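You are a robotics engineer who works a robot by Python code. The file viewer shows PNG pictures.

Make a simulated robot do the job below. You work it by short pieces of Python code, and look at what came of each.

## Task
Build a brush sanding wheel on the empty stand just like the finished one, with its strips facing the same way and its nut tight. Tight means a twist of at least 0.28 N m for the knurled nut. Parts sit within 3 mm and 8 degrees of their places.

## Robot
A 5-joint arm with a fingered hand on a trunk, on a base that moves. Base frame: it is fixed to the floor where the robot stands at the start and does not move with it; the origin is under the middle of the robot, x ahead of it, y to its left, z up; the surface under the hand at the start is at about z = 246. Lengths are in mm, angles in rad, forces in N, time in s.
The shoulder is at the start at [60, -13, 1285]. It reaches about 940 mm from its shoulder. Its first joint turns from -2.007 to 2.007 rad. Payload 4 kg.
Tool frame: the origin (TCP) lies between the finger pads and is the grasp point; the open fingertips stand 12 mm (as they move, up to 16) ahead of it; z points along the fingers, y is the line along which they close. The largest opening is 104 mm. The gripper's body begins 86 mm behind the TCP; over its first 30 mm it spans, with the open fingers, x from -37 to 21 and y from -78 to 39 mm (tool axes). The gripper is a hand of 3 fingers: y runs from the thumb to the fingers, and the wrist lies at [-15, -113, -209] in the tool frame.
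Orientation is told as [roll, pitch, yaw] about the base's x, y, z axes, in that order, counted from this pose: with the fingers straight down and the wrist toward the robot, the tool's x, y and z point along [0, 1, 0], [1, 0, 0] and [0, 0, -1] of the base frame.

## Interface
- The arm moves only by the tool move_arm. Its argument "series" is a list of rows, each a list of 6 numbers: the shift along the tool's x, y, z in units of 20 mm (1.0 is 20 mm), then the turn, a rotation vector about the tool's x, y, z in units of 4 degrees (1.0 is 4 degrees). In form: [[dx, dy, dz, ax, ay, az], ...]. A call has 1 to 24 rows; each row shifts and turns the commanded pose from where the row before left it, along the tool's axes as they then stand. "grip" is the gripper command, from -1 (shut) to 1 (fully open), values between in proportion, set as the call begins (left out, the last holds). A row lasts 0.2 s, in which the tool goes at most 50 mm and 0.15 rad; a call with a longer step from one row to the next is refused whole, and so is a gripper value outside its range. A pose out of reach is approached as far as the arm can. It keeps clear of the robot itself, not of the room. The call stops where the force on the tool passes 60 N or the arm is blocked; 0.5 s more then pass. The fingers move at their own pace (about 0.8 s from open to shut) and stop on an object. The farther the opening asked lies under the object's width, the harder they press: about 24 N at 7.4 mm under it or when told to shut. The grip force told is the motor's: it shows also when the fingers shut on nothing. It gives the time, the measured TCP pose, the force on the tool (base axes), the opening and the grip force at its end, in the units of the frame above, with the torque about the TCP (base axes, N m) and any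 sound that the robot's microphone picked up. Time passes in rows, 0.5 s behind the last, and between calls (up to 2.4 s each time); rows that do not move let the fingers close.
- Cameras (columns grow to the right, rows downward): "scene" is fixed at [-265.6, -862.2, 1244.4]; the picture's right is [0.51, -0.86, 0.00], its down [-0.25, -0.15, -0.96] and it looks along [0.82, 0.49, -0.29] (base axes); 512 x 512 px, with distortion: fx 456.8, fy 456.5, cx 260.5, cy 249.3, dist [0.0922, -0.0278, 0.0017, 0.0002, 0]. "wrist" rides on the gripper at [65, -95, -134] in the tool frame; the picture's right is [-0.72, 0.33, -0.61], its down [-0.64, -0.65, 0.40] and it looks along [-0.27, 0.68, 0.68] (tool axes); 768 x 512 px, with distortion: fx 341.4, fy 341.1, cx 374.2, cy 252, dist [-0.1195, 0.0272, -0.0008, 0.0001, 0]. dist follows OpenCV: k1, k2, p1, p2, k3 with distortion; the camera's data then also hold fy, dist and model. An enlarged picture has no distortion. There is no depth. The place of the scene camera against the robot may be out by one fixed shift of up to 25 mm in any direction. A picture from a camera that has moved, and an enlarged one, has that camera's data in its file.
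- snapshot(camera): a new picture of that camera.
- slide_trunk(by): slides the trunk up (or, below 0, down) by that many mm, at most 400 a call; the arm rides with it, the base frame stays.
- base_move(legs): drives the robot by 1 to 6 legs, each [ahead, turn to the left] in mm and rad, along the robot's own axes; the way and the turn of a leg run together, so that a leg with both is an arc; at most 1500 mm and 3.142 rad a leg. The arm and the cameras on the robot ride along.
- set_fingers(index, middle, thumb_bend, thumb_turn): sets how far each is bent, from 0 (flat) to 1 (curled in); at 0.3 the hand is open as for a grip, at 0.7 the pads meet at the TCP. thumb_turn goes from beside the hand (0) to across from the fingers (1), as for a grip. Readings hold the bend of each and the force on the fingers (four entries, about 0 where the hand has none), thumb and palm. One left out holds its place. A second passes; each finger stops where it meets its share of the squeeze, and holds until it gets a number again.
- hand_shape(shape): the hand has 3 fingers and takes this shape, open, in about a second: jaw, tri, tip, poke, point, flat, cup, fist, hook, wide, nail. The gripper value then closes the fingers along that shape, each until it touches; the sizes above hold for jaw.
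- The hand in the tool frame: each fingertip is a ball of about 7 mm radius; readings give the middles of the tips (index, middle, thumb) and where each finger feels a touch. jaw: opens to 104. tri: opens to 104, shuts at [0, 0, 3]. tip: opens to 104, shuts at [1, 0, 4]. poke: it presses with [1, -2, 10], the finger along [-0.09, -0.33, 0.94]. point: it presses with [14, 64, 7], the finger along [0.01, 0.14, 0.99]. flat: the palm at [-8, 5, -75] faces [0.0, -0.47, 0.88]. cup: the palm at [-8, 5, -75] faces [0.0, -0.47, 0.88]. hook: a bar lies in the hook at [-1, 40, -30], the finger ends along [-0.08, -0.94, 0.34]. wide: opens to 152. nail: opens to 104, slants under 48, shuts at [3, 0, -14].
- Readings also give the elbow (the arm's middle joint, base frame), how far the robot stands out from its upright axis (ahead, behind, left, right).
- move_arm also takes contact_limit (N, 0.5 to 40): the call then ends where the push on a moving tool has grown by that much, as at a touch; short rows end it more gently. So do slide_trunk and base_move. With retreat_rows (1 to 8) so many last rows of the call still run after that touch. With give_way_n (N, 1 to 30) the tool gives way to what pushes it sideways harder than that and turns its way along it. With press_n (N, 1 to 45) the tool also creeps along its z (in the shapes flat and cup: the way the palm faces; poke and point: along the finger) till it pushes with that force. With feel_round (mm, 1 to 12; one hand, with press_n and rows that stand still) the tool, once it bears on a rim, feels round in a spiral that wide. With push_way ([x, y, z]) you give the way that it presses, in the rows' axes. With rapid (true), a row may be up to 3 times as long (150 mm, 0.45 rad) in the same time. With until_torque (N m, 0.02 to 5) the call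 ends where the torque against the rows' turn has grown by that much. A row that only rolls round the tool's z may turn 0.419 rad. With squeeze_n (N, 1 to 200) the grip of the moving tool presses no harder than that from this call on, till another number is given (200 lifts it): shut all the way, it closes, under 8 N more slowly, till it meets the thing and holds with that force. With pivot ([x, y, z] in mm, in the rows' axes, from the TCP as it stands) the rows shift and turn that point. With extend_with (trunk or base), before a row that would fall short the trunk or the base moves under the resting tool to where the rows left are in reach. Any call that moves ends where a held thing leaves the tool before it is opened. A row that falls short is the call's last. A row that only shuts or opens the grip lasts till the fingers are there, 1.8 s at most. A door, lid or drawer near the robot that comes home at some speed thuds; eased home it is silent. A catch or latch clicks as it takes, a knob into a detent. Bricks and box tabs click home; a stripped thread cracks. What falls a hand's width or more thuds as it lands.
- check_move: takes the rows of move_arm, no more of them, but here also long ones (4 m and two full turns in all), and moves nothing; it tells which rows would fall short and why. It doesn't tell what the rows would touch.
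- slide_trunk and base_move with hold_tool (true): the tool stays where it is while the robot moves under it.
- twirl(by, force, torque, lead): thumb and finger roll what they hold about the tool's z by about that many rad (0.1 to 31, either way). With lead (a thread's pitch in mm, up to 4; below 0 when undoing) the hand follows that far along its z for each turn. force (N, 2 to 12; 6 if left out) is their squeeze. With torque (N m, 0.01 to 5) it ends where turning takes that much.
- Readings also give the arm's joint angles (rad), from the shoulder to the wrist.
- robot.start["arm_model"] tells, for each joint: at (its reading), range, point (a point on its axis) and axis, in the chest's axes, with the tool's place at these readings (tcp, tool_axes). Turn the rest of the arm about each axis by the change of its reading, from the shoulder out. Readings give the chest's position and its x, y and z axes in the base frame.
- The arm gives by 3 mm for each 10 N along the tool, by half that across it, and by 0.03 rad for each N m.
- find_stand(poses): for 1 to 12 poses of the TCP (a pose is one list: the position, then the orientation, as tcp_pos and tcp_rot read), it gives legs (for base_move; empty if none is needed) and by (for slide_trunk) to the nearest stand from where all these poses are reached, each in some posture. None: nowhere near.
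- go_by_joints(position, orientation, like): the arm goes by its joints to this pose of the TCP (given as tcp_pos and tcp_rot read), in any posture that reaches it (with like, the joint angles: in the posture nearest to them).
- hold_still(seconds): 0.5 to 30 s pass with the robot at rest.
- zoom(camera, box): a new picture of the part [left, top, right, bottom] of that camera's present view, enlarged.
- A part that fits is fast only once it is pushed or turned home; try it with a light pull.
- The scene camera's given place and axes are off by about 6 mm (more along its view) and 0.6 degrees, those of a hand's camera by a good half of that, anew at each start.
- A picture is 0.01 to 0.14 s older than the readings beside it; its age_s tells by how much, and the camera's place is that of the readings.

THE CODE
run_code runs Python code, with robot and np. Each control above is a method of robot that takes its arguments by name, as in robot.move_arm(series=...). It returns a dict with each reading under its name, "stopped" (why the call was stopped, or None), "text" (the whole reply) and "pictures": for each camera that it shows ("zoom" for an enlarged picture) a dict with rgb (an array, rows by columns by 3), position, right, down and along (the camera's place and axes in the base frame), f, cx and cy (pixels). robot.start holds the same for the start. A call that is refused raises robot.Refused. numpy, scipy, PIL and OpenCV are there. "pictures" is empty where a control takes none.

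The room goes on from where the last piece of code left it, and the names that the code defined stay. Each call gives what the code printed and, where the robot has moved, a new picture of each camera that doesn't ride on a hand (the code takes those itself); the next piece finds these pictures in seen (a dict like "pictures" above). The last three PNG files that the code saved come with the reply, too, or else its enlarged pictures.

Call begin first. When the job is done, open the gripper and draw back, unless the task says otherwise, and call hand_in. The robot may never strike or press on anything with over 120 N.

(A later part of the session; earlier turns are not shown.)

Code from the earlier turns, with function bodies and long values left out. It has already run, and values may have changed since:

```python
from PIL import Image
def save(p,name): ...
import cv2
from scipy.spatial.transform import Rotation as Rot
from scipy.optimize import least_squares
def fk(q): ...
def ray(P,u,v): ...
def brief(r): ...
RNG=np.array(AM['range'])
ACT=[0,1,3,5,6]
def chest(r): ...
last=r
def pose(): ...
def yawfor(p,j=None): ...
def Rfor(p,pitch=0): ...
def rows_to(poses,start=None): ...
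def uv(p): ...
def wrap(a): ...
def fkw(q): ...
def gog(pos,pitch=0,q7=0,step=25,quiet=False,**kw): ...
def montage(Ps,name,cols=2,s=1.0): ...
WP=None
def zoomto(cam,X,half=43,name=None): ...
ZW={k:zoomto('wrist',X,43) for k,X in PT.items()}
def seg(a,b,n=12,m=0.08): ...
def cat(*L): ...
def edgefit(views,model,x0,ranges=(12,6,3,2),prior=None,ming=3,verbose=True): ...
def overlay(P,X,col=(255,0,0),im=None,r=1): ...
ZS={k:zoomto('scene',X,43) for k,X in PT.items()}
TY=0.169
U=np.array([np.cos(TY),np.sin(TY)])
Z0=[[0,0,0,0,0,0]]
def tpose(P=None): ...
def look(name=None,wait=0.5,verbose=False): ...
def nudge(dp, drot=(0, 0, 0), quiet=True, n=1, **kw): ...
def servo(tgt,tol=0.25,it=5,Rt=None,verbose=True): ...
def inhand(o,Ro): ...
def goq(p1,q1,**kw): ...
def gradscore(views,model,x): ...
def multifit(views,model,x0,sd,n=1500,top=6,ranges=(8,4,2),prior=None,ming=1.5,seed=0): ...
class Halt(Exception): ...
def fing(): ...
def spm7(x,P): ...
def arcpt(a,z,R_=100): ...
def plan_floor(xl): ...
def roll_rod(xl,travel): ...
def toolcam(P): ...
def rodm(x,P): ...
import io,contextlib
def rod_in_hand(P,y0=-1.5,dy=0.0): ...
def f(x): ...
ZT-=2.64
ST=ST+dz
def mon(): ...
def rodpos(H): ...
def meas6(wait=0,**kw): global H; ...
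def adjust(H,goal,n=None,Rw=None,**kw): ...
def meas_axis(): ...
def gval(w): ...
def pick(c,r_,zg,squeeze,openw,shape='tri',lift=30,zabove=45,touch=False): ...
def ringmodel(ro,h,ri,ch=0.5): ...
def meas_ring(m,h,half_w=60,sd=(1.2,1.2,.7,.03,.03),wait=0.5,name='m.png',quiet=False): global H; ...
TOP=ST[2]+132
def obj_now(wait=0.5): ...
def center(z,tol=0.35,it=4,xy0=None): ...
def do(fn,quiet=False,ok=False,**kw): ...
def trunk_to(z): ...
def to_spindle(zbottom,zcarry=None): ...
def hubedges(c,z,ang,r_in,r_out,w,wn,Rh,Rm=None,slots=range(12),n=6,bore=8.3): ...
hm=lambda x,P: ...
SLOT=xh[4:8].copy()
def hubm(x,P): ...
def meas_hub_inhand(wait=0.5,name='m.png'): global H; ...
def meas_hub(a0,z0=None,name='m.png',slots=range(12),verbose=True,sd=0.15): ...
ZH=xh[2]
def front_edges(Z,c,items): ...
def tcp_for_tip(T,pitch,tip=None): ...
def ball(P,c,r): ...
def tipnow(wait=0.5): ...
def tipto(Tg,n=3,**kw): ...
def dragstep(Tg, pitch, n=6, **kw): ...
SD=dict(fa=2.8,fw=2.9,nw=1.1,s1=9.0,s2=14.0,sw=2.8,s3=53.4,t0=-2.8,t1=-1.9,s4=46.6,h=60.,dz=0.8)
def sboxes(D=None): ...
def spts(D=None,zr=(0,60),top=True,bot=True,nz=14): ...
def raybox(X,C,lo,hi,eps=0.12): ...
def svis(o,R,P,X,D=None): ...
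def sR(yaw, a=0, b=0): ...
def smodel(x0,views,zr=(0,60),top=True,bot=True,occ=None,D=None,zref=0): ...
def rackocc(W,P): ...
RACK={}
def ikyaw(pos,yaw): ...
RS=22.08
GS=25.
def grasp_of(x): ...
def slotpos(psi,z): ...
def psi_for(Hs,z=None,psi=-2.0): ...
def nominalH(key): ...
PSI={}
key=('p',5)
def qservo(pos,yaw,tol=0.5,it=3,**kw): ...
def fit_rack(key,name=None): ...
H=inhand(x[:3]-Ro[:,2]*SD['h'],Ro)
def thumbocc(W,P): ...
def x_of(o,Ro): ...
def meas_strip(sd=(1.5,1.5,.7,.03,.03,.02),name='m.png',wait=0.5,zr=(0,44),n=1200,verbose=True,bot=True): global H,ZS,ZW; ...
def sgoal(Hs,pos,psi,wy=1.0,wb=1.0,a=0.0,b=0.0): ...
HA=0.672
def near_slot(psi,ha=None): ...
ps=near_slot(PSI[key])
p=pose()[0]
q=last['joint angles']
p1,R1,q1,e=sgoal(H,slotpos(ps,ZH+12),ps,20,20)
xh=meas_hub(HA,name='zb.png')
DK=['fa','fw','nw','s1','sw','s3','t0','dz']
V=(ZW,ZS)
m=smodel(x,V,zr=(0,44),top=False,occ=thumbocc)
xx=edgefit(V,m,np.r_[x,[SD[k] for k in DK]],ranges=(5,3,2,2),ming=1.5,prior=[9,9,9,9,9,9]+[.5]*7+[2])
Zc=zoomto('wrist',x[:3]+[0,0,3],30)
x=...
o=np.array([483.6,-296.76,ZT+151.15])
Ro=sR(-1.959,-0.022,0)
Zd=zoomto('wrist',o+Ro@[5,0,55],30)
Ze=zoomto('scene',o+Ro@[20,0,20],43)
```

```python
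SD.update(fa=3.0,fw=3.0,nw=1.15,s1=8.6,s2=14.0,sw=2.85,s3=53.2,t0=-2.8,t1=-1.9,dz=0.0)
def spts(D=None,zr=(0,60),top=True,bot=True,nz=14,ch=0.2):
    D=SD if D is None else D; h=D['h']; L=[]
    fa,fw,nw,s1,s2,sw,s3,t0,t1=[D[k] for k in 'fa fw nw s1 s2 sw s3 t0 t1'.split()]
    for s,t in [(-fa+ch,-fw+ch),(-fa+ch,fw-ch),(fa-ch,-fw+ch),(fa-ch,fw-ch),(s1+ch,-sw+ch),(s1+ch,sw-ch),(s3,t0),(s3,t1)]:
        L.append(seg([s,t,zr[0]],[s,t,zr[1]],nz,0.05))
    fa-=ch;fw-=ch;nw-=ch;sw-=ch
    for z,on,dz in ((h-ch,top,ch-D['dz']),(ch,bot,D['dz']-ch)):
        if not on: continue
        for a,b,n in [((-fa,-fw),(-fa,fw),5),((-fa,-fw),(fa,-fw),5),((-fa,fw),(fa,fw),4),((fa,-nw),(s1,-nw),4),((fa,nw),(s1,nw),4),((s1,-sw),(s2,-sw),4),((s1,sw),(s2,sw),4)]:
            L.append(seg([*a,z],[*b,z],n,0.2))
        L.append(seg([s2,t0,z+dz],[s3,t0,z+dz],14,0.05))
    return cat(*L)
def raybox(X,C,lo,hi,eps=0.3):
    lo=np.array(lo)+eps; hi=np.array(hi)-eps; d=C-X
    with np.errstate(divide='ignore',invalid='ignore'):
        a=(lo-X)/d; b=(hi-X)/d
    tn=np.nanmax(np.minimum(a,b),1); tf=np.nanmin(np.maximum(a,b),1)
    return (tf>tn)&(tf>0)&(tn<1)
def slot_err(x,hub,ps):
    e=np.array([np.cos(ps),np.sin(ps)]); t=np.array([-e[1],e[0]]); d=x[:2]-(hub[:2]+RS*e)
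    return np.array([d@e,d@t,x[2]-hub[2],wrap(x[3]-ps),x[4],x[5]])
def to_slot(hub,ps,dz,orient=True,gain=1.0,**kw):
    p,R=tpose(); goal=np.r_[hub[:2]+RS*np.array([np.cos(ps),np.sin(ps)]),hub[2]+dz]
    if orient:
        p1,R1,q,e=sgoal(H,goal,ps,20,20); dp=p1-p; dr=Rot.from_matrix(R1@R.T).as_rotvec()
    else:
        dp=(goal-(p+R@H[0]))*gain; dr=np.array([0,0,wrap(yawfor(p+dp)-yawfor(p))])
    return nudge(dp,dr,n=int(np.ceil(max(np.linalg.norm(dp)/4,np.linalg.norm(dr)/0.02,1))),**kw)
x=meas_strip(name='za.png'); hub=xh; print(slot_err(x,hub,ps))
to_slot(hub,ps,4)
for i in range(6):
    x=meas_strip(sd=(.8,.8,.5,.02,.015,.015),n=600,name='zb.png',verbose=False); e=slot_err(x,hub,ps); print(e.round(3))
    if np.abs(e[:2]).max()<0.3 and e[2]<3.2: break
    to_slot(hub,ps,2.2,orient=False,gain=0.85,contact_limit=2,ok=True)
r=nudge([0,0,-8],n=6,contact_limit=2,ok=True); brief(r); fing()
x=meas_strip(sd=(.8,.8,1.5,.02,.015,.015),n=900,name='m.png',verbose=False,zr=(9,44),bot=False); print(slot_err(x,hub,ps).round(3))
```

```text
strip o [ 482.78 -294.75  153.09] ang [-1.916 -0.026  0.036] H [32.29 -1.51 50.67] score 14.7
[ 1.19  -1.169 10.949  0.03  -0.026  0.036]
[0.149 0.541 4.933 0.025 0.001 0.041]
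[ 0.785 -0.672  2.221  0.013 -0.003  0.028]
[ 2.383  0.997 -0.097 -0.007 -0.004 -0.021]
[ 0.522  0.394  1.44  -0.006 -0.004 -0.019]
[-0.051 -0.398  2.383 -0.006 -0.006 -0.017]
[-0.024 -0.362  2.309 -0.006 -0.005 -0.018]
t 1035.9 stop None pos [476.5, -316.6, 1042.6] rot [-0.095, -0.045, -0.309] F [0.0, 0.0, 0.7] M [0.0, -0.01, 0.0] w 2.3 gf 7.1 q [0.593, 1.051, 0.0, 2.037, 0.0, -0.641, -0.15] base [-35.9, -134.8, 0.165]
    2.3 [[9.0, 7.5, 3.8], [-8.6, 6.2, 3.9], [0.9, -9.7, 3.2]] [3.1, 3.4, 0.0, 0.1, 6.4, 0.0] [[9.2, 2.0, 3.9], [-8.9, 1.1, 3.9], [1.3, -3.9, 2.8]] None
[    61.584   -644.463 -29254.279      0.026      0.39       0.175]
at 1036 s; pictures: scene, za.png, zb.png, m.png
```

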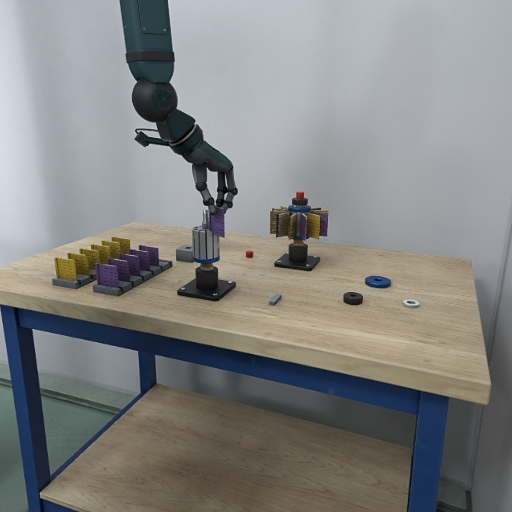

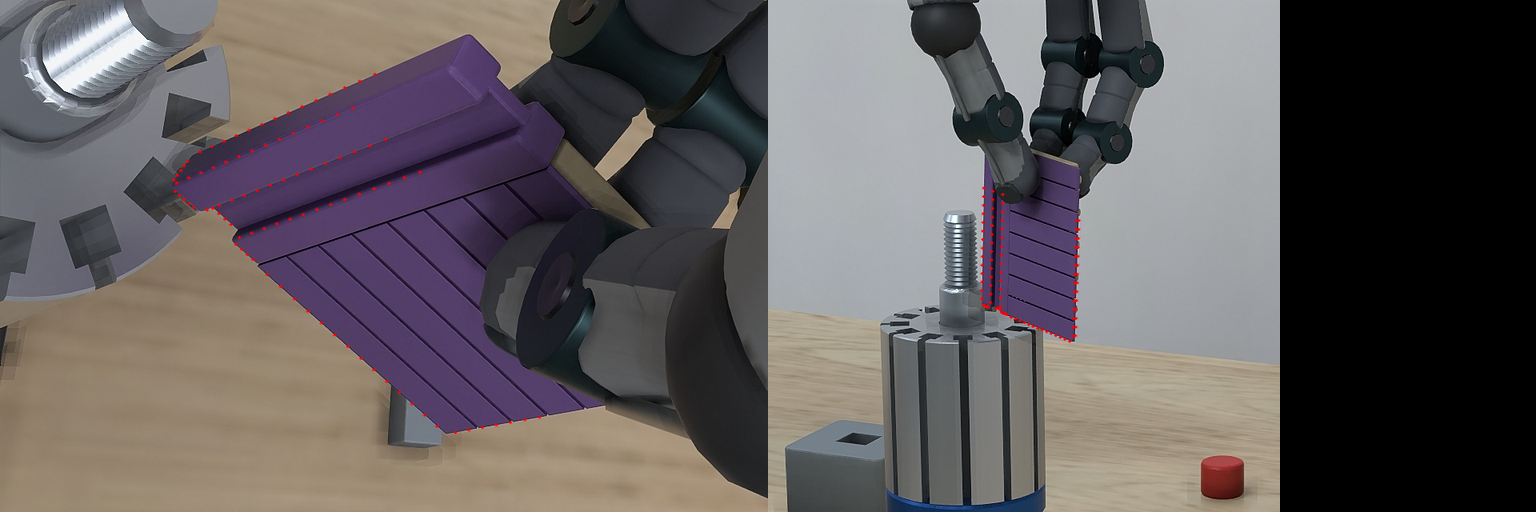

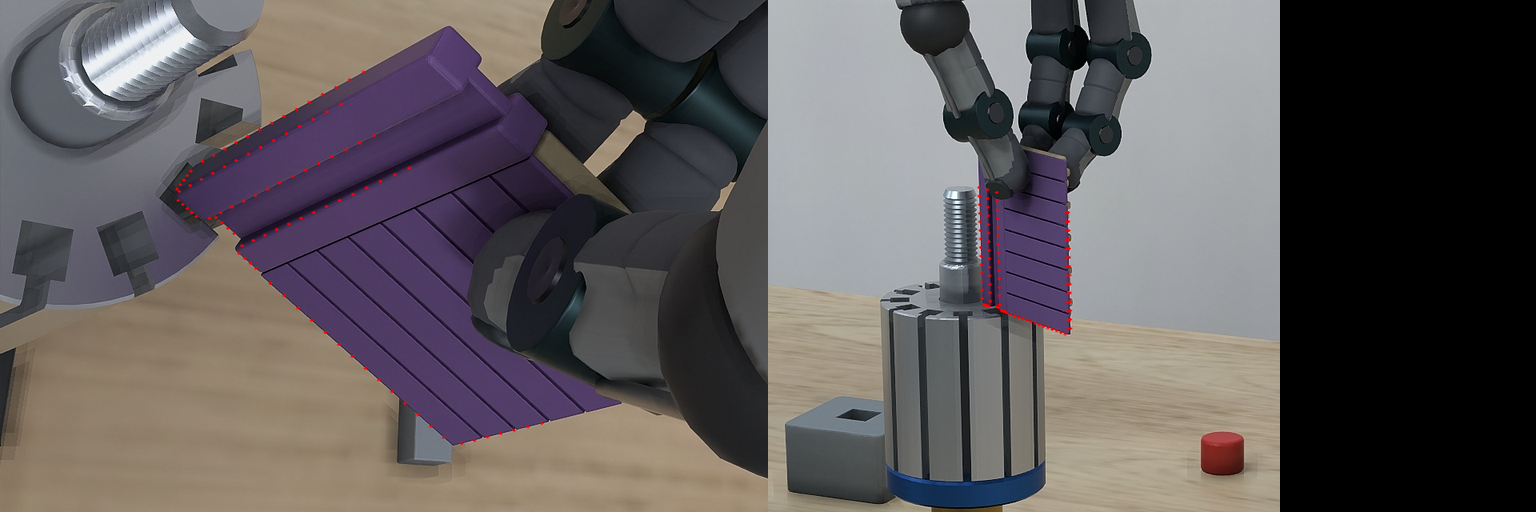

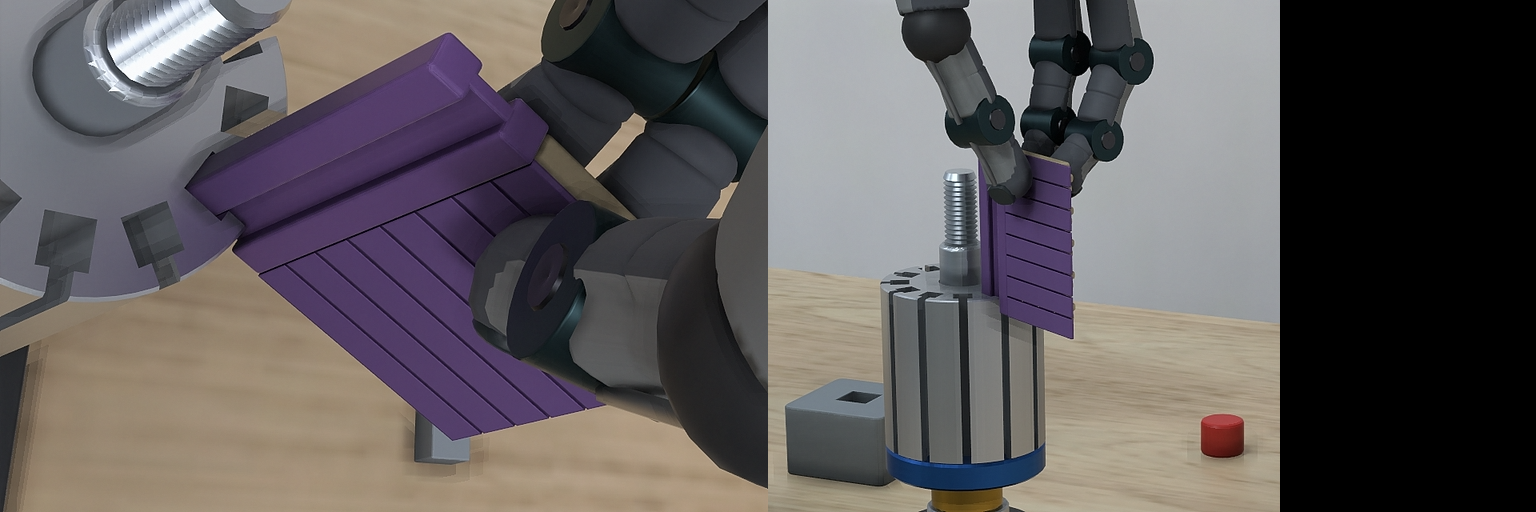

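```python
r=nudge([0,0,-36],n=14,contact_limit=3,ok=True); brief(r); fing()
p,R=look(); print('tcp z over hub',p[2]-ZH)
if not r['stopped']:
    do('move_arm',quiet=True,series=Z0*5,grip=gval(16),squeeze_n=200); fing()
    p,R=look('w.png')
c=slotpos(ps,ZH); Zw=zoomto('wrist',c,70); Zs=zoomto('scene',c,43); montage([Zw,Zs],'m.png')
```

```text
t 1039.9 stop None pos [475.1, -317.3, 1006.6] rot [-0.099, -0.045, -0.311] F [-0.3, -0.6, 0.5] M [0.0, 0.01, 0.01] w 2.3 gf 6.9 q [0.595, 1.157, 0.0, 1.965, 0.0, -0.677, -0.152] base [-35.9, -134.8, 0.165]
    2.3 [[9.0, 7.5, 3.8], [-8.6, 6.2, 3.9], [0.9, -9.7, 3.2]] [3.2, 3.3, 0.0, 0.1, 6.4, 0.0] [[8.5, 2.0, 3.9], [-9.1, 0.7, 4.3], [0.5, -3.2, 3.0]] None
tcp z over hub 13.931243947173243
    16.1 [[7.8, 14.4, 3.8], [-8.5, 15.4, 4.3], [-0.1, -15.7, 2.5]] [0.0, 0.0, 0.0, 0.1, 0.1, 0.0] None [-0.01, -0.06, -0.09]
at 1043 s; pictures: scene, w.png, m.png
```

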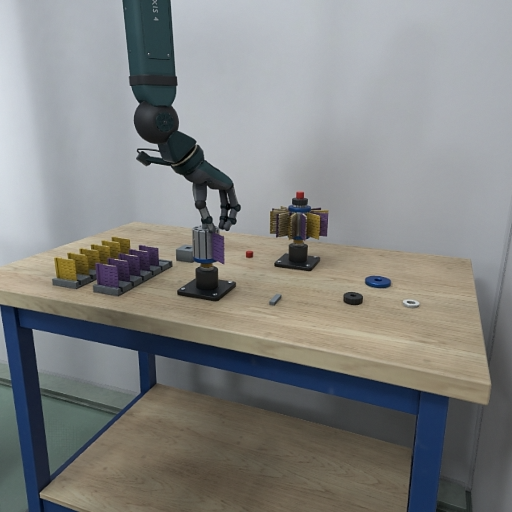

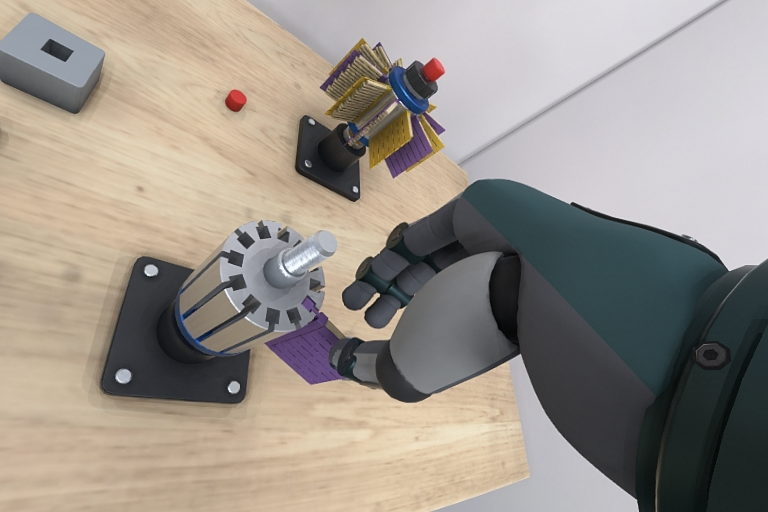

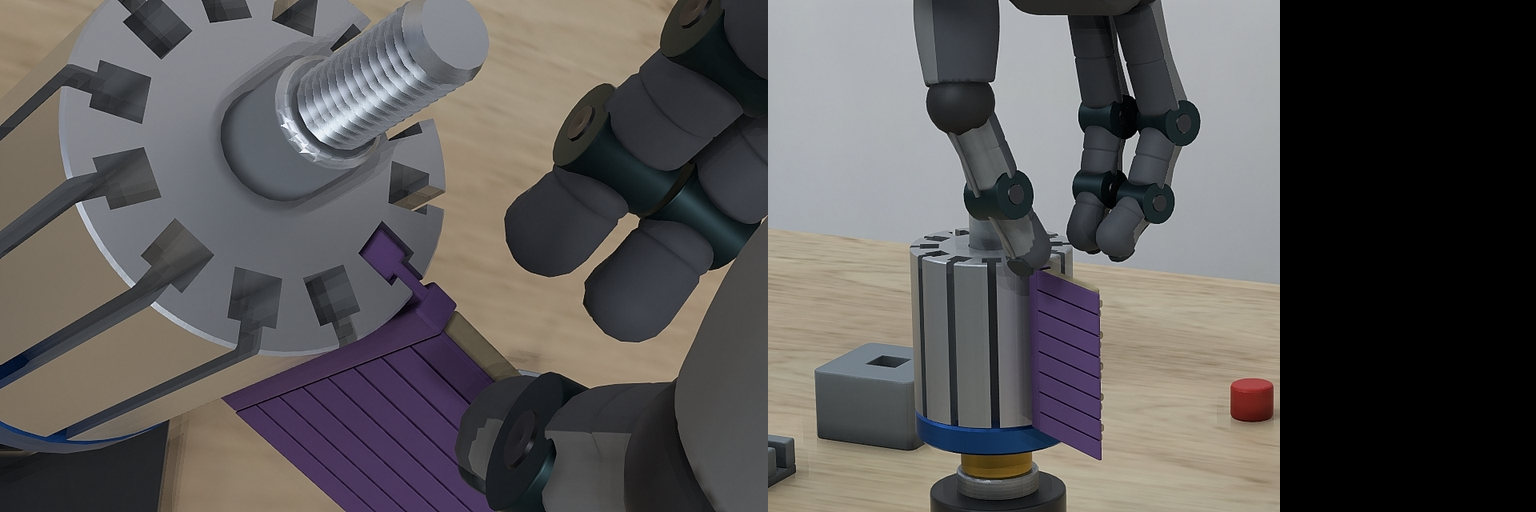

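```python
RP=62.
def polar(r,a,z): return np.r_[ST[:2]+r*np.array([np.cos(a),np.sin(a)]),z]
def hubang(a0,name=None,slots=range(12),span=0.262):
    # angle of the hub near a0
    Zw=zoomto('wrist',np.r_[ST[:2],ZH],70); Zs=zoomto('scene',np.r_[ST[:2],ZH-10],43)
    m=lambda x,P:hubedges(x[:2],x[2],x[3],*SLOT,29,slots=slots,bore=0,n=4)
    As=a0+np.arange(-span,span,0.012); offs=[(dx,dy) for dx in(-.5,0,.5) for dy in (-.5,0,.5)]
    sc=np.array([[gradscore([Zw],m,[ST[0]+dx,ST[1]+dy,ZH,a]) for dx,dy in offs] for a in As]); i,k=np.unravel_index(np.argmax(sc),sc.shape)
    x=edgefit([Zw,Zs],m,[ST[0]+offs[k][0],ST[1]+offs[k][1],ZH,As[i]],ranges=(4,3,2),ming=2,verbose=False,prior=[1,1,.3,.1])
    print('  hub off',(x[:2]-ST[:2]).round(2),'top',round(x[2]-ZT,2),'ang',round(x[3],3),'score',round(gradscore([Zw],m,x),1))
    if name: montage([overlay(Z,m(x,Z)[0],r=0.8) for Z in (Zw,Zs)],name)
    return x
def thumb_tcp(a,z,r=None):
    return tcp_for_tip(polar(RP if r is None else r,a,z),0,THB)
def arc_thumb(a0,a1,z,da=0.04,r=None,**kw):
    n=max(1,int(np.ceil(abs(a1-a0)/da))); P=[thumb_tcp(a,z,r) for a in np.linspace(a0,a1,n+1)]
    poses=[(p,Rfor(p)) for p in P]
    return do('move_arm',quiet=True,series=rows_to(poses[1:],poses[0]),**kw)
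nudge([0,0,18],n=3)
do('move_arm',quiet=True,series=Z0*3,grip=1); THB=np.array(last['fingertips'][2]); print(THB)
th=ps; goal=PSI['y',5]+np.pi/6; a=th-0.30
gog(thumb_tcp(a,ZH+20),0,0,step=12,quiet=True)
p,R=servo(thumb_tcp(a,ZH+14),tol=0.6,it=2)
nudge([0,0,-22],n=6,contact_limit=3)
a1=goal-0.152-0.05
r=arc_thumb(a,a1,ZH-8,contact_limit=6); brief(r); fing()
p,R=look('w.png'); T=p+R@np.array(last['fingertips'][2]); d=T[:2]-ST[:2]; print('thumb',np.hypot(*d),np.arctan2(d[1],d[0]),T[2]-ZH,'goal',goal)
xh=hubang(goal-0.05,'m.png')
```

```text
[  0.1 -59.2   1.3]
  err [-0.405 -2.985 -5.855] [ 0.207 -0.067 -4.849] 416
  err [-0.339 -0.027  0.304] [ 2.318 -1.196 -3.371] 408
t 1060.8 stop None pos [531.3, -360.9, 986.2] rot [0.001, 0.001, -0.471] F [-1.3, 1.0, -0.3] M [-0.03, -0.05, -0.01] w 96.2 gf 0.1 q [0.635, 1.253, 0.0, 1.67, 0.0, -0.426, 0.002] base [-35.9, -134.8, 0.165]
    96.2 [[9.3, 58.3, 2.7], [-9.2, 58.6, 4.3], [0.1, -59.2, 1.3]] [0.0, 0.0, 0.0, 0.0, 0.3, 0.0] [None, None, [3.9, -50.4, -6.3]] None
thumb 61.83716135526723 -1.8011238985748552 -8.018167863693407 goal -1.5946466806942134
zoom pose differs [-0.1  0.   0. ]
  hub off [0.25 0.12] top 142.09 ang -1.649 score 6.8
at 1064 s; pictures: scene, w.png, m.png
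```

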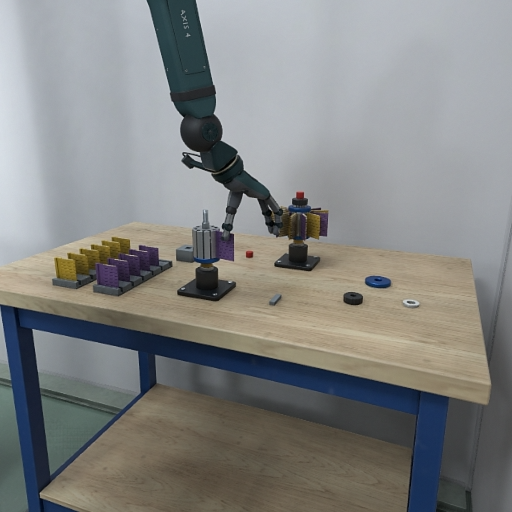

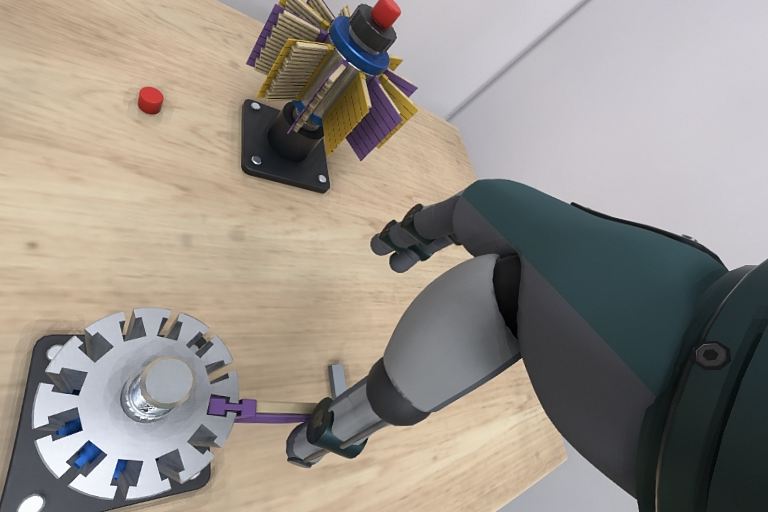

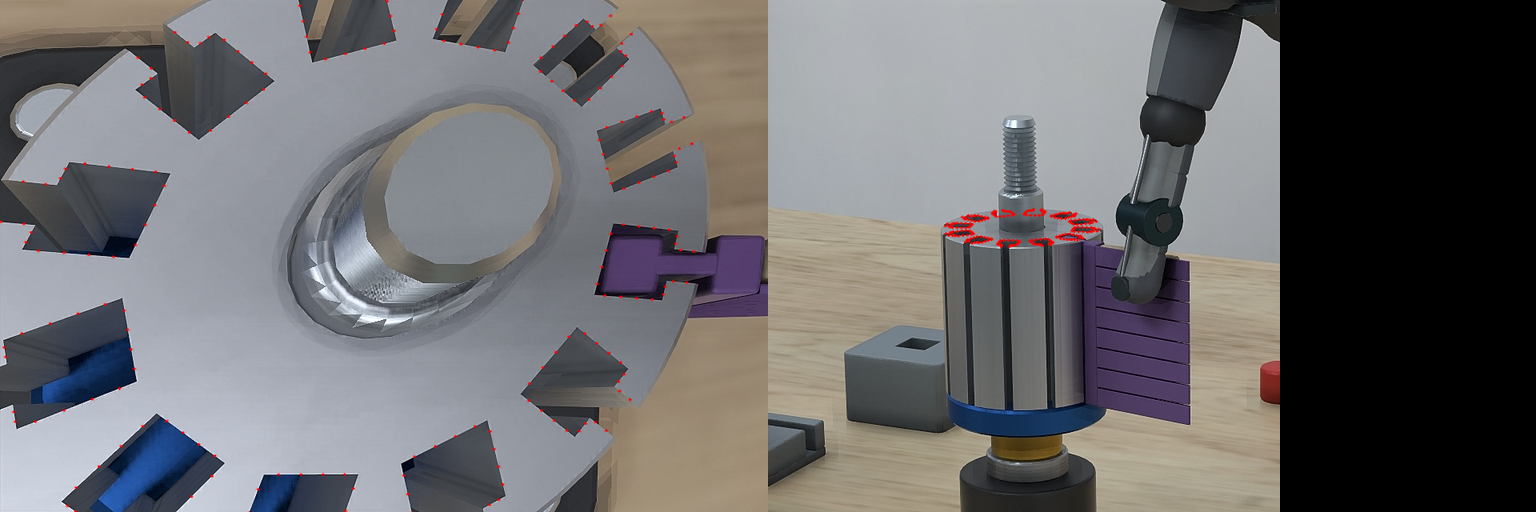

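```python
def hubocc(W,P):
    C=P['position']; d=C-W; d/=np.linalg.norm(d,axis=1)[:,None]; o=np.zeros(len(W),bool)
    for s in np.arange(0.3,90,1.5):
        X=W+s*d; r=np.linalg.norm(X[:,:2]-ST[:2],axis=1)
        o|=((r<29)&(X[:,2]<ZH))|((r<7)&(X[:,2]<TOP[2]))
    return o
def meas_strip(sd=(1.5,1.5,.7,.03,.03,.02),name='m.png',wait=0.5,zr=(0,44),n=1200,verbose=True,hubo=False):
    global H,ZW,ZS,SCORE
    p,R=look(wait=wait); o=p+R@H[0]; Ro=R@H[1]; x0=x_of(o,Ro); c=o+Ro@[20,0,22]
    ZW=zoomto('wrist',c,58); ZS=zoomto('scene',c,43); V=(ZW,ZS)
    m0=smodel(x0,V,zr=zr,top=False,bot=True,occ=(lambda W,P:thumbocc(W,P)|hubocc(W,P)) if hubo else thumbocc)
    piv=np.array([GS,0,SD['h']-8]); tox=lambda y:np.r_[y[:3]-sR(*y[3:6])@piv,y[3:6]]
    m=lambda y,P:m0(tox(y),P)
    with contextlib.redirect_stdout(io.StringIO()): y=multifit(V,m,np.r_[o+Ro@piv,x0[3:]],sd,n=n,top=6,ranges=(5,3,2),prior=[3,3,3,.1,.1,.1])
    x=tox(y); H=inhand(x[:3],sR(*x[3:])); SCORE=gradscore(V,m0,x)
    if verbose: print('  strip ang',x[3:].round(3),'H',H[0].round(2),'score',round(SCORE,1))
    if name: montage([overlay(Z,m0(x,Z)[0],r=0.9) for Z in V],name)
    return x
def finish_turn(a1,goal):
    global HA
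    for i in range(4):
        xh=hubang(a1+0.152,span=0.12); e=goal-xh[3]
        if e<0.015: break
        arc_thumb(a1,a1+e*0.9,ZH-8,da=0.02,contact_limit=6); a1+=e*0.9; look()
    HA=xh[3]
    arc_thumb(a1,a1-0.07,ZH-8); nudge([0,0,30],n=5); nudge([0,0,40],n=3)
    return xh
def turn_hub(th,goal):
    do('move_arm',quiet=True,series=Z0*3,grip=1,squeeze_n=200); a=th-0.29
    gog(thumb_tcp(a,ZH+24),0,0,step=12,quiet=True)
    servo(thumb_tcp(a,ZH+14),tol=0.8,it=2,verbose=False)
    nudge([0,0,-22],n=6,contact_limit=3)
    a1=goal-0.152-0.03
    arc_thumb(a,a1,ZH-8,contact_limit=6); look()
    return finish_turn(a1,goal)
def pick_strip(key,sq=7):
    global H
    g=grasp_of(RACK[key]); p=pose()[0]
    if p[2]<ZH+60: gog(np.r_[p[:2],ZH+62],0,0,quiet=True)
    gog(np.r_[g[:2],ZH+62],0,0,quiet=True,grip=gval(22),squeeze_n=200)
    q=ikyaw(g+[0,0,30],TY); goq(g+[0,0,30],q,quiet=True); look()
    x=fit_rack(key); assert np.linalg.norm(x[:2]-RACK[key][:2])<2
    g=grasp_of(x); qservo(g+[0,0,14],TY)
    nudge([0,0,-14],n=7,contact_limit=3); qservo(g,TY,it=1)
    do('move_arm',quiet=True,series=Z0*7,grip=-1,squeeze_n=sq)
    p,R=look(); Ro=sR(*x[3:6]); H=inhand(x[:3]-Ro[:,2]*SD['h'],Ro)
    nudge([0,0,20],n=8); nudge([0,0,55],n=6); fing()
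    assert last['gripper_width']>0.8
    return meas_strip(name='za.png')
def carry(ps):
    p1,R1,q1,e=sgoal(H,slotpos(ps,ZH+55),ps,20,20); assert abs(e[0])<0.1,e
    goq(np.r_[pose()[0][:2],p1[2]],np.array(last['joint angles']),step=15,quiet=True)
    goq(p1,q1,step=15,quiet=True)
    p1,R1,q1,e=sgoal(H,slotpos(ps,ZH+16),ps,20,20); goq(p1,q1,step=8,quiet=True)
    x=meas_strip(name='za.png'); hub=hubang(ps,span=0.1,name='zb.png')
    print('  at slot',slot_err(x,hub,hub[3]).round(3)); return hub
xh=finish_turn(a1,goal)
ps=near_slot(PSI['y',5]); print(ps,PSI['y',5])
pick_strip(('y',5)); hub=carry(ps)
```

```text
zoom pose differs [-0.1  0.   0. ]
  hub off [0.26 0.12] top 142.09 ang -1.649 score 6.8
zoom pose differs [-0.1  0.1  0.1]
  hub off [0.27 0.1 ] top 142.08 ang -1.602 score 6.5
-2.1254591904816746 -2.118245456292512
Traceback (most recent call last):
  File "code142", line 59, in <module>
    pick_strip(('y',5)); hub=carry(ps)
    ~~~~~~~~~~^^^^^^^^^
  File "code142", line 42, in pick_strip
    x=fit_rack(key); assert np.linalg.norm(x[:2]-RACK[key][:2])<2
  File "code133", line 13, in fit_rack
    print('rack fit shift',(uv(x)-uv(x0[:2])).round(2))
                            ~~^^^
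  File "code13", line 4, in uv
    def uv(p): return np.array([U@np.array(p)[:2],V@np.array(p)[:2]])
                                                  ~^~~~~~~~~~~~~~~~
TypeError: unsupported operand type(s) for *: 'dict' and 'float'
at 1079 s; pictures: scene, 1320_zoom.png, 1328_zoom.png, 1329_zoom.png
```

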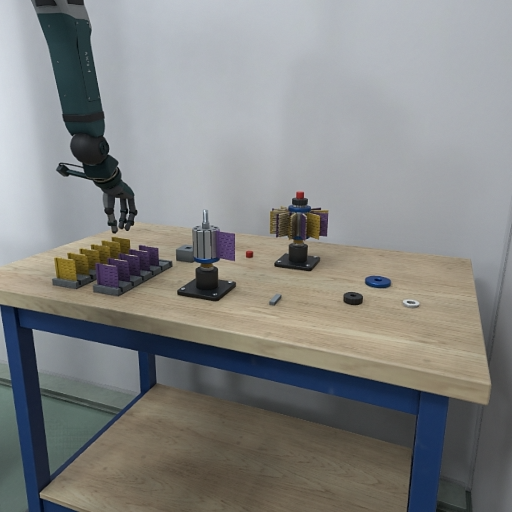

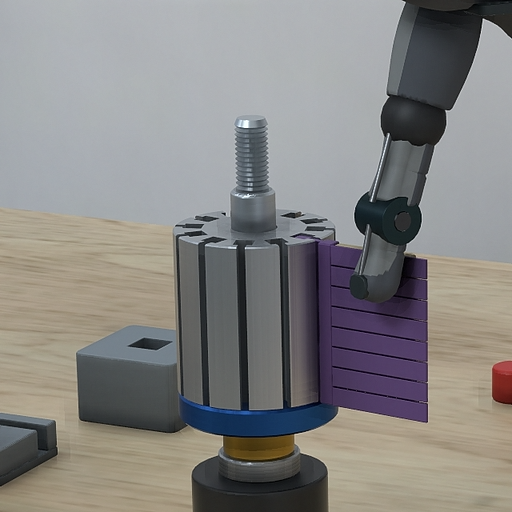

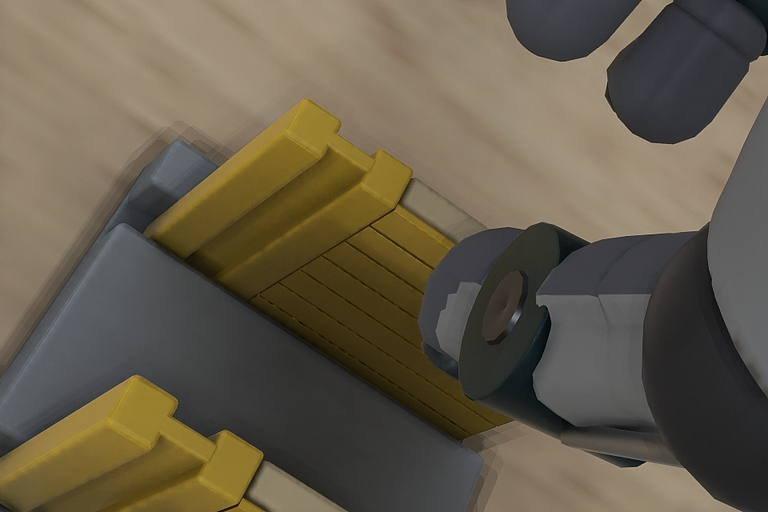

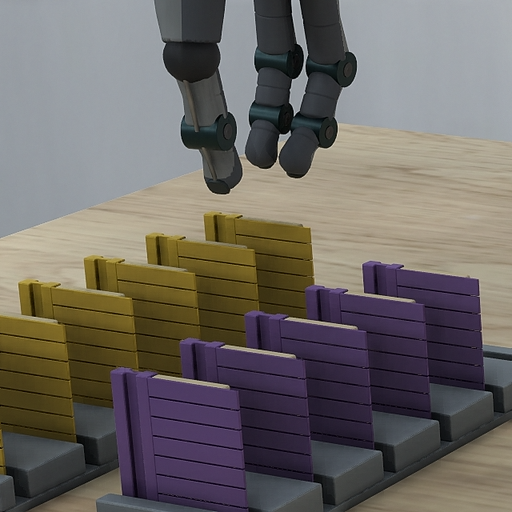

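```python
V=np.array([-U[1],U[0]]); print(U,V,uv(ST))
def pick_strip(key,sq=7,travel=True):
    global H
    g=grasp_of(RACK[key]); p=pose()[0]
    if travel:
        if p[2]<ZH+60: gog(np.r_[p[:2],ZH+62],0,0,quiet=True)
        gog(np.r_[g[:2],ZH+62],0,0,quiet=True,grip=gval(22),squeeze_n=200)
        q=ikyaw(g+[0,0,30],TY); goq(g+[0,0,30],q,quiet=True)
    look()
    x=fit_rack(key); assert np.linalg.norm(x[:2]-RACK[key][:2])<2
    g=grasp_of(x); qservo(g+[0,0,14],TY)
    nudge([0,0,-14],n=7,contact_limit=3); qservo(g,TY,it=1)
    do('move_arm',quiet=True,series=Z0*7,grip=-1,squeeze_n=sq)
    p,R=look(); Ro=sR(*x[3:6]); H=inhand(x[:3]-Ro[:,2]*SD['h'],Ro)
    nudge([0,0,20],n=8); nudge([0,0,55],n=6); fing()
    assert last['gripper_width']>0.8
    return meas_strip(name='za.png')
pick_strip(('y',5),travel=False); hub=carry(ps)
```

```text
[0.986 0.168] [-0.168  0.986] [ 439.43  -352.667]
rack fit shift [ 0.01 -0.01]
    0.4 [[8.6, 7.6, 3.3], [-8.2, 7.2, 3.8], [0.1, -9.4, 3.3]] [2.8, 4.1, 0.0, 0.0, 7.0, 0.1] [[9.5, 1.9, 4.3], [-9.0, 2.3, 3.5], [-0.5, -3.9, 3.2]] None
Traceback (most recent call last):
  File "code143", line 18, in <module>
    pick_strip(('y',5),travel=False); hub=carry(ps)
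    ~~~~~~~~~~^^^^^^^^^^^^^^^^^^^^^^
  File "code143", line 16, in pick_strip
    assert last['gripper_width']>0.8
           ^^^^^^^^^^^^^^^^^^^^^^^^^
AssertionError
at 1092 s; pictures: scene, 1333_zoom.png, 1334_zoom.png
```

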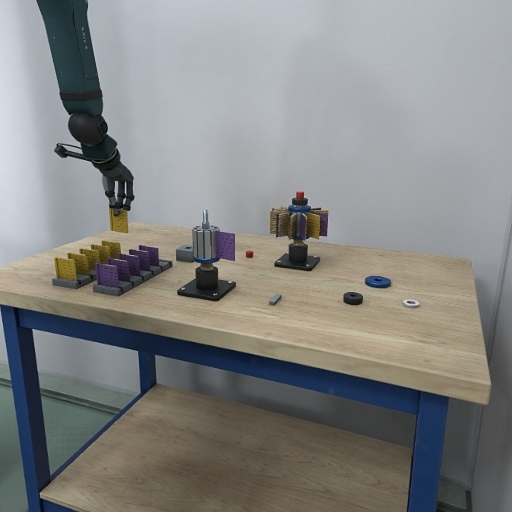

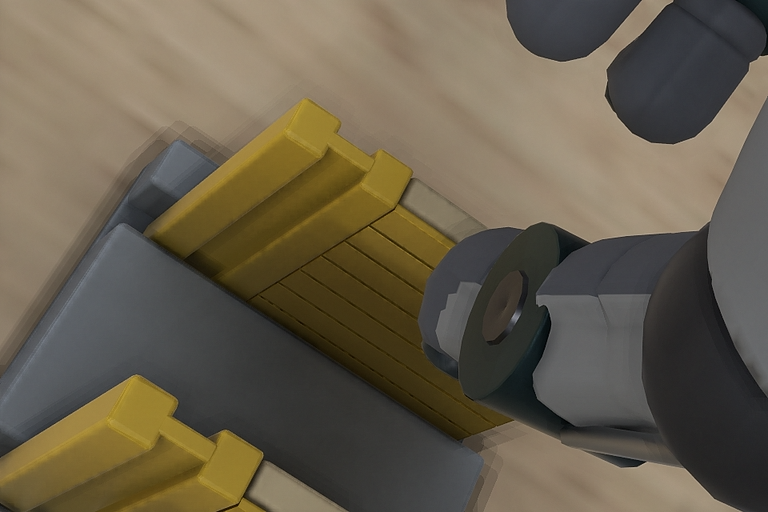

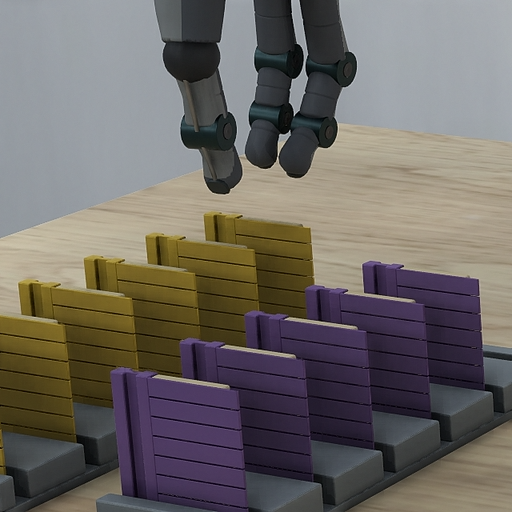

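```python
def pick_strip(key,sq=7,travel=True):
    global H
    g=grasp_of(RACK[key]); p=pose()[0]
    if travel:
        if p[2]<ZH+60: gog(np.r_[p[:2],ZH+62],0,0,quiet=True)
        gog(np.r_[g[:2],ZH+62],0,0,quiet=True,grip=gval(22),squeeze_n=200)
        q=ikyaw(g+[0,0,30],TY); goq(g+[0,0,30],q,quiet=True)
    look()
    x=fit_rack(key); assert np.linalg.norm(x[:2]-RACK[key][:2])<2
    g=grasp_of(x); qservo(g+[0,0,14],TY)
    nudge([0,0,-14],n=7,contact_limit=3); qservo(g,TY,it=1)
    do('move_arm',quiet=True,series=Z0*7,grip=-1,squeeze_n=sq)
    p,R=look(); Ro=sR(*x[3:6]); H=inhand(x[:3]-Ro[:,2]*SD['h'],Ro)
    nudge([0,0,20],n=8); nudge([0,0,55],n=6)
    x=meas_strip(name='za.png'); assert SCORE>9 and abs(x[4])<0.15 and abs(x[5])<0.15
    return x
def enter(hub,tries=3):
    ps=hub[3]
    for k in range(tries):
        to_slot(hub,ps,5,contact_limit=2)
        for i in range(7):
            x=meas_strip(sd=(.8,.8,.6,.02,.015,.02),n=700,name='zb.png',verbose=False); e=slot_err(x,hub,ps); print('   ',e.round(3),round(SCORE,1))
            assert SCORE>8
            if np.abs(e[:2]).max()<(0.3 if i<3 else 0.45) and e[2]<4: break
            big=(abs(e[3])>0.06 or abs(e[5])>0.06 or abs(e[4])>0.04)
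            to_slot(hub,ps,3,orient=big and i<3,gain=0.85,contact_limit=2,ok=True)
        r=nudge([0,0,-(e[2]+5)],n=6,contact_limit=2,ok=True)
        x=meas_strip(sd=(.8,.8,1.5,.02,.02,.04),n=1200,name='m.png',verbose=False,hubo=True); e=slot_err(x,hub,ps); print('   after',e.round(3),round(SCORE,1),bool(r['stopped']),last['mean force'])
        if e[2]<-2.0 and np.abs(e[:2]).max()<1.2: return x
        nudge([0,0,9],n=4); meas_strip(sd=(1.5,1.5,1.5,.03,.03,.04),name='m.png')
    raise Halt('no entry')
def slide_in(x,hub,depth=42):
    # bring the pinch over the slot line while going down
    ps=hub[3]; Ro=sR(*x[3:]); pin=x[:3]+Ro@[GS,0,SD['h']-8]
    want=hub[:2]+(RS+GS)*np.array([np.cos(ps),np.sin(ps)]); d=want-pin[:2]; dz=hub[2]-depth-x[2]
    print('   pinch shift',d.round(2),'dz',round(dz,1))
    nudge(np.r_[d*0.7,dz*0.4],n=7,contact_limit=3.5); nudge(np.r_[d*0.3,dz*0.6],n=8,contact_limit=3.5)
    p,R=look(); print('   tcp over hub',round(p[2]-ZH,1),last['mean force'])
    do('move_arm',quiet=True,series=Z0*5,grip=gval(16),squeeze_n=200)
    nudge([0,0,18],n=3); look()
    c=slotpos(ps,ZH); Zw=zoomto('wrist',np.r_[ST[:2],ZH]*0.5+c*0.5,75); Zs=zoomto('scene',np.r_[ST[:2],ZH-20],43); montage([Zw,Zs],'m2.png')
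    return Zw,Zs
x=meas_strip(name='za.png'); hub=carry(ps); x=enter(hub)
```

```text
strip ang [-1.441 -0.01   0.017] H [22.    0.1  55.59] score 15.1
  strip ang [-2.161 -0.093 -0.03 ] H [20.33 -2.87 56.39] score 15.7
  hub off [ 0.16 -0.04] top 142.15 ang -2.13 score 7.3
  at slot [ 4.238 -3.986 15.316 -0.031 -0.093 -0.03 ]
    [-0.995 -0.244  4.944 -0.011  0.001 -0.006] 15.2
    [-0.662 -0.456  4.069  0.032 -0.011  0.001] 15.4
    [-0.693 -0.411  2.929  0.032 -0.011  0.   ] 15.3
    [ 0.656  0.085  2.759  0.032 -0.015 -0.   ] 15.3
    [ 1.968  1.209  3.314  0.008 -0.017 -0.025] 15.1
    [-0.331  0.281  2.958  0.01   0.005 -0.027] 15.4
EXTRA move_arm {'stopped in row 4': "the force on the tool changed by as much as was asked; the commanded pose now lies on the row's line, as far along as the tool got"}
Traceback (most recent call last):
  File "code142", line 11, in meas_strip
    m0=smodel(x0,V,zr=zr,top=False,bot=True,occ=(lambda W,P:thumbocc(W,P)|hubocc(W,P)) if hubo else thumbocc)
  File "code127", line 34, in smodel
    if occ: v&=~occ(X@R0.T+o0,P)
                ~~~^^^^^^^^^^^^^
  File "code142", line 11, in <lambda>
    m0=smodel(x0,V,zr=zr,top=False,bot=True,occ=(lambda W,P:thumbocc(W,P)|hubocc(W,P)) if hubo else thumbocc)
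                                                                          ~~~~~~^^^^^
  File "code142", line 5, in hubocc
    o|=((r<29)&(X[:,2]<ZH))|((r<7)&(X[:,2]<TOP[2]))
                                           ~~~^^^
IndexError: invalid index to scalar variable.
at 1111 s; pictures: scene, za.png, zb.png
```

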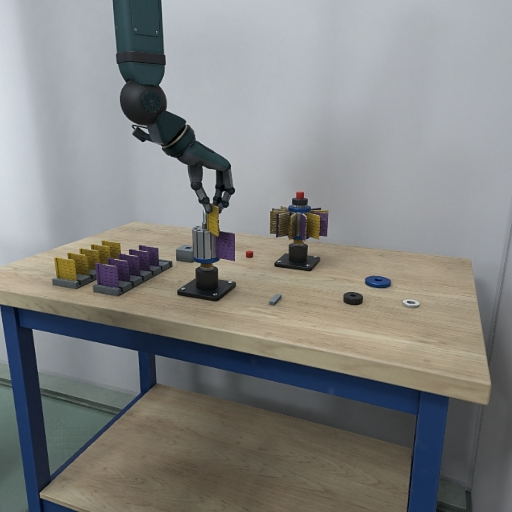

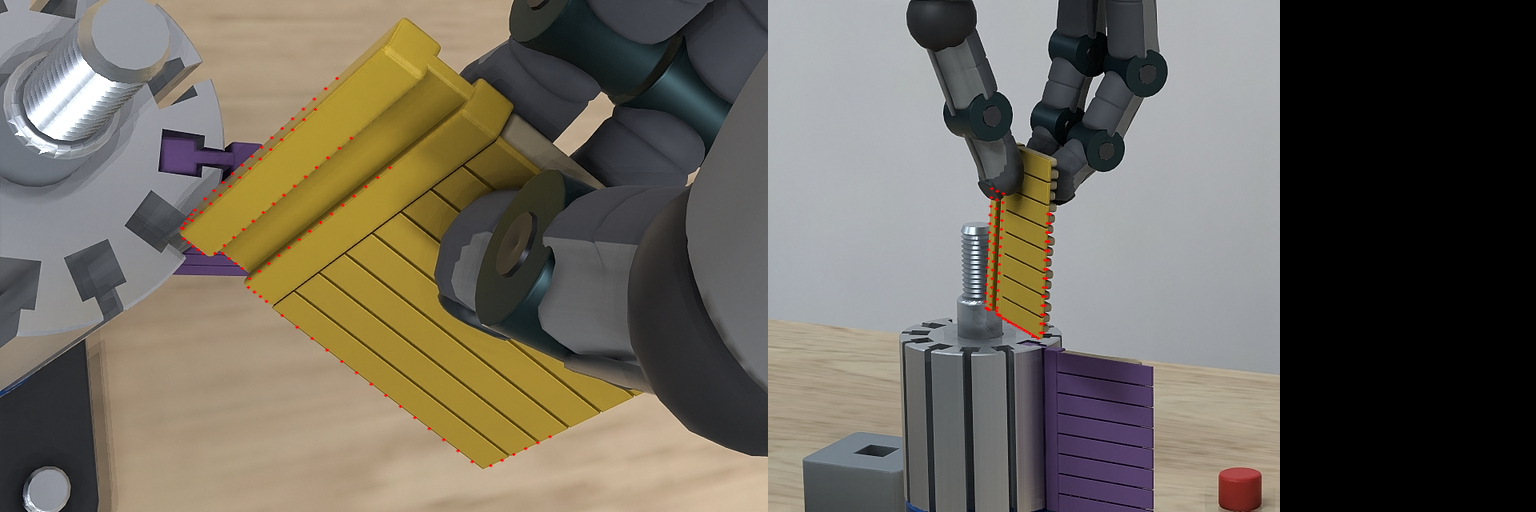

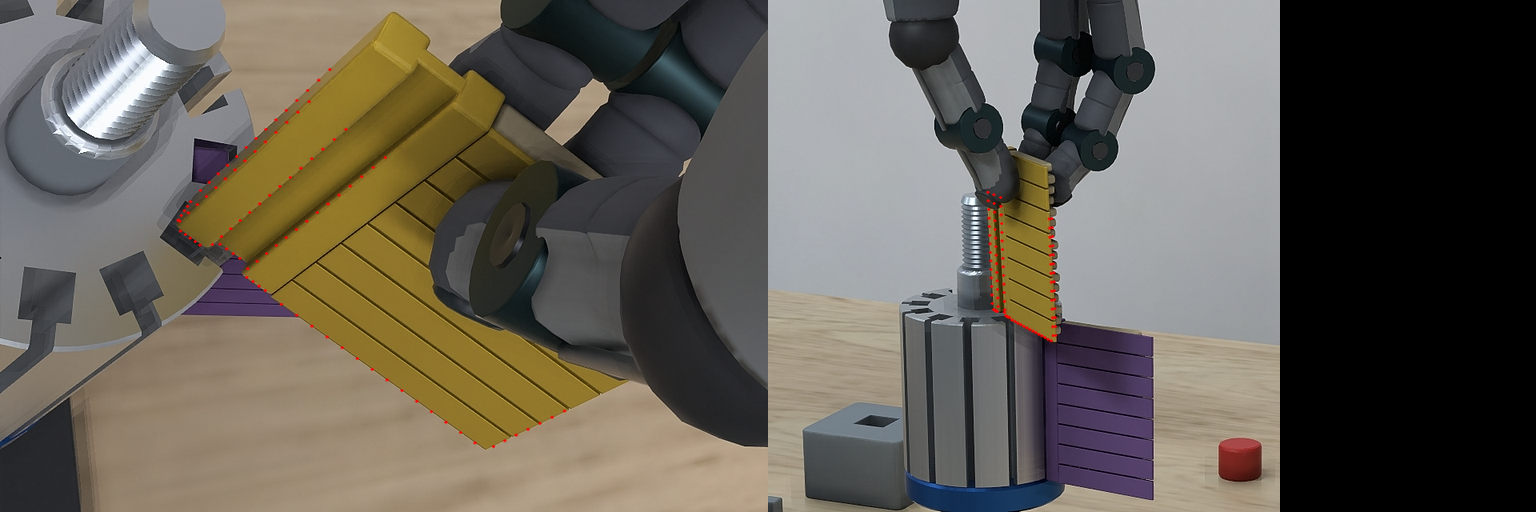

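```python
def hubocc(W,P):
    C=P['position']; d=C-W; d/=np.linalg.norm(d,axis=1)[:,None]; o=np.zeros(len(W),bool)
    for s in np.arange(0.3,90,1.5):
        X=W+s*d; r=np.linalg.norm(X[:,:2]-ST[:2],axis=1)
        o|=((r<29)&(X[:,2]<ZH))|((r<7)&(X[:,2]<TOP))
    return o
x=meas_strip(sd=(.8,.8,1.5,.02,.02,.04),n=1200,name='m.png',hubo=True); print(slot_err(x,hub,hub[3]).round(3)); fing()
```

```text
strip ang [-2.09  -0.004  0.015] H [21.71 -4.49 54.69] score 15.3
[-2.473 -1.119  0.433  0.039 -0.004  0.015]
    1.7 [[8.3, 6.8, 3.6], [-8.9, 7.1, 3.7], [-0.6, -10.0, 2.6]] [3.4, 3.4, 0.0, 0.0, 6.7, 0.0] [[8.5, 2.1, 2.5], [-9.4, 2.2, 3.7], [0.4, -3.7, 3.1]] [0.27, -0.03, 0.41]
at 1111 s; pictures: scene, m.png
```

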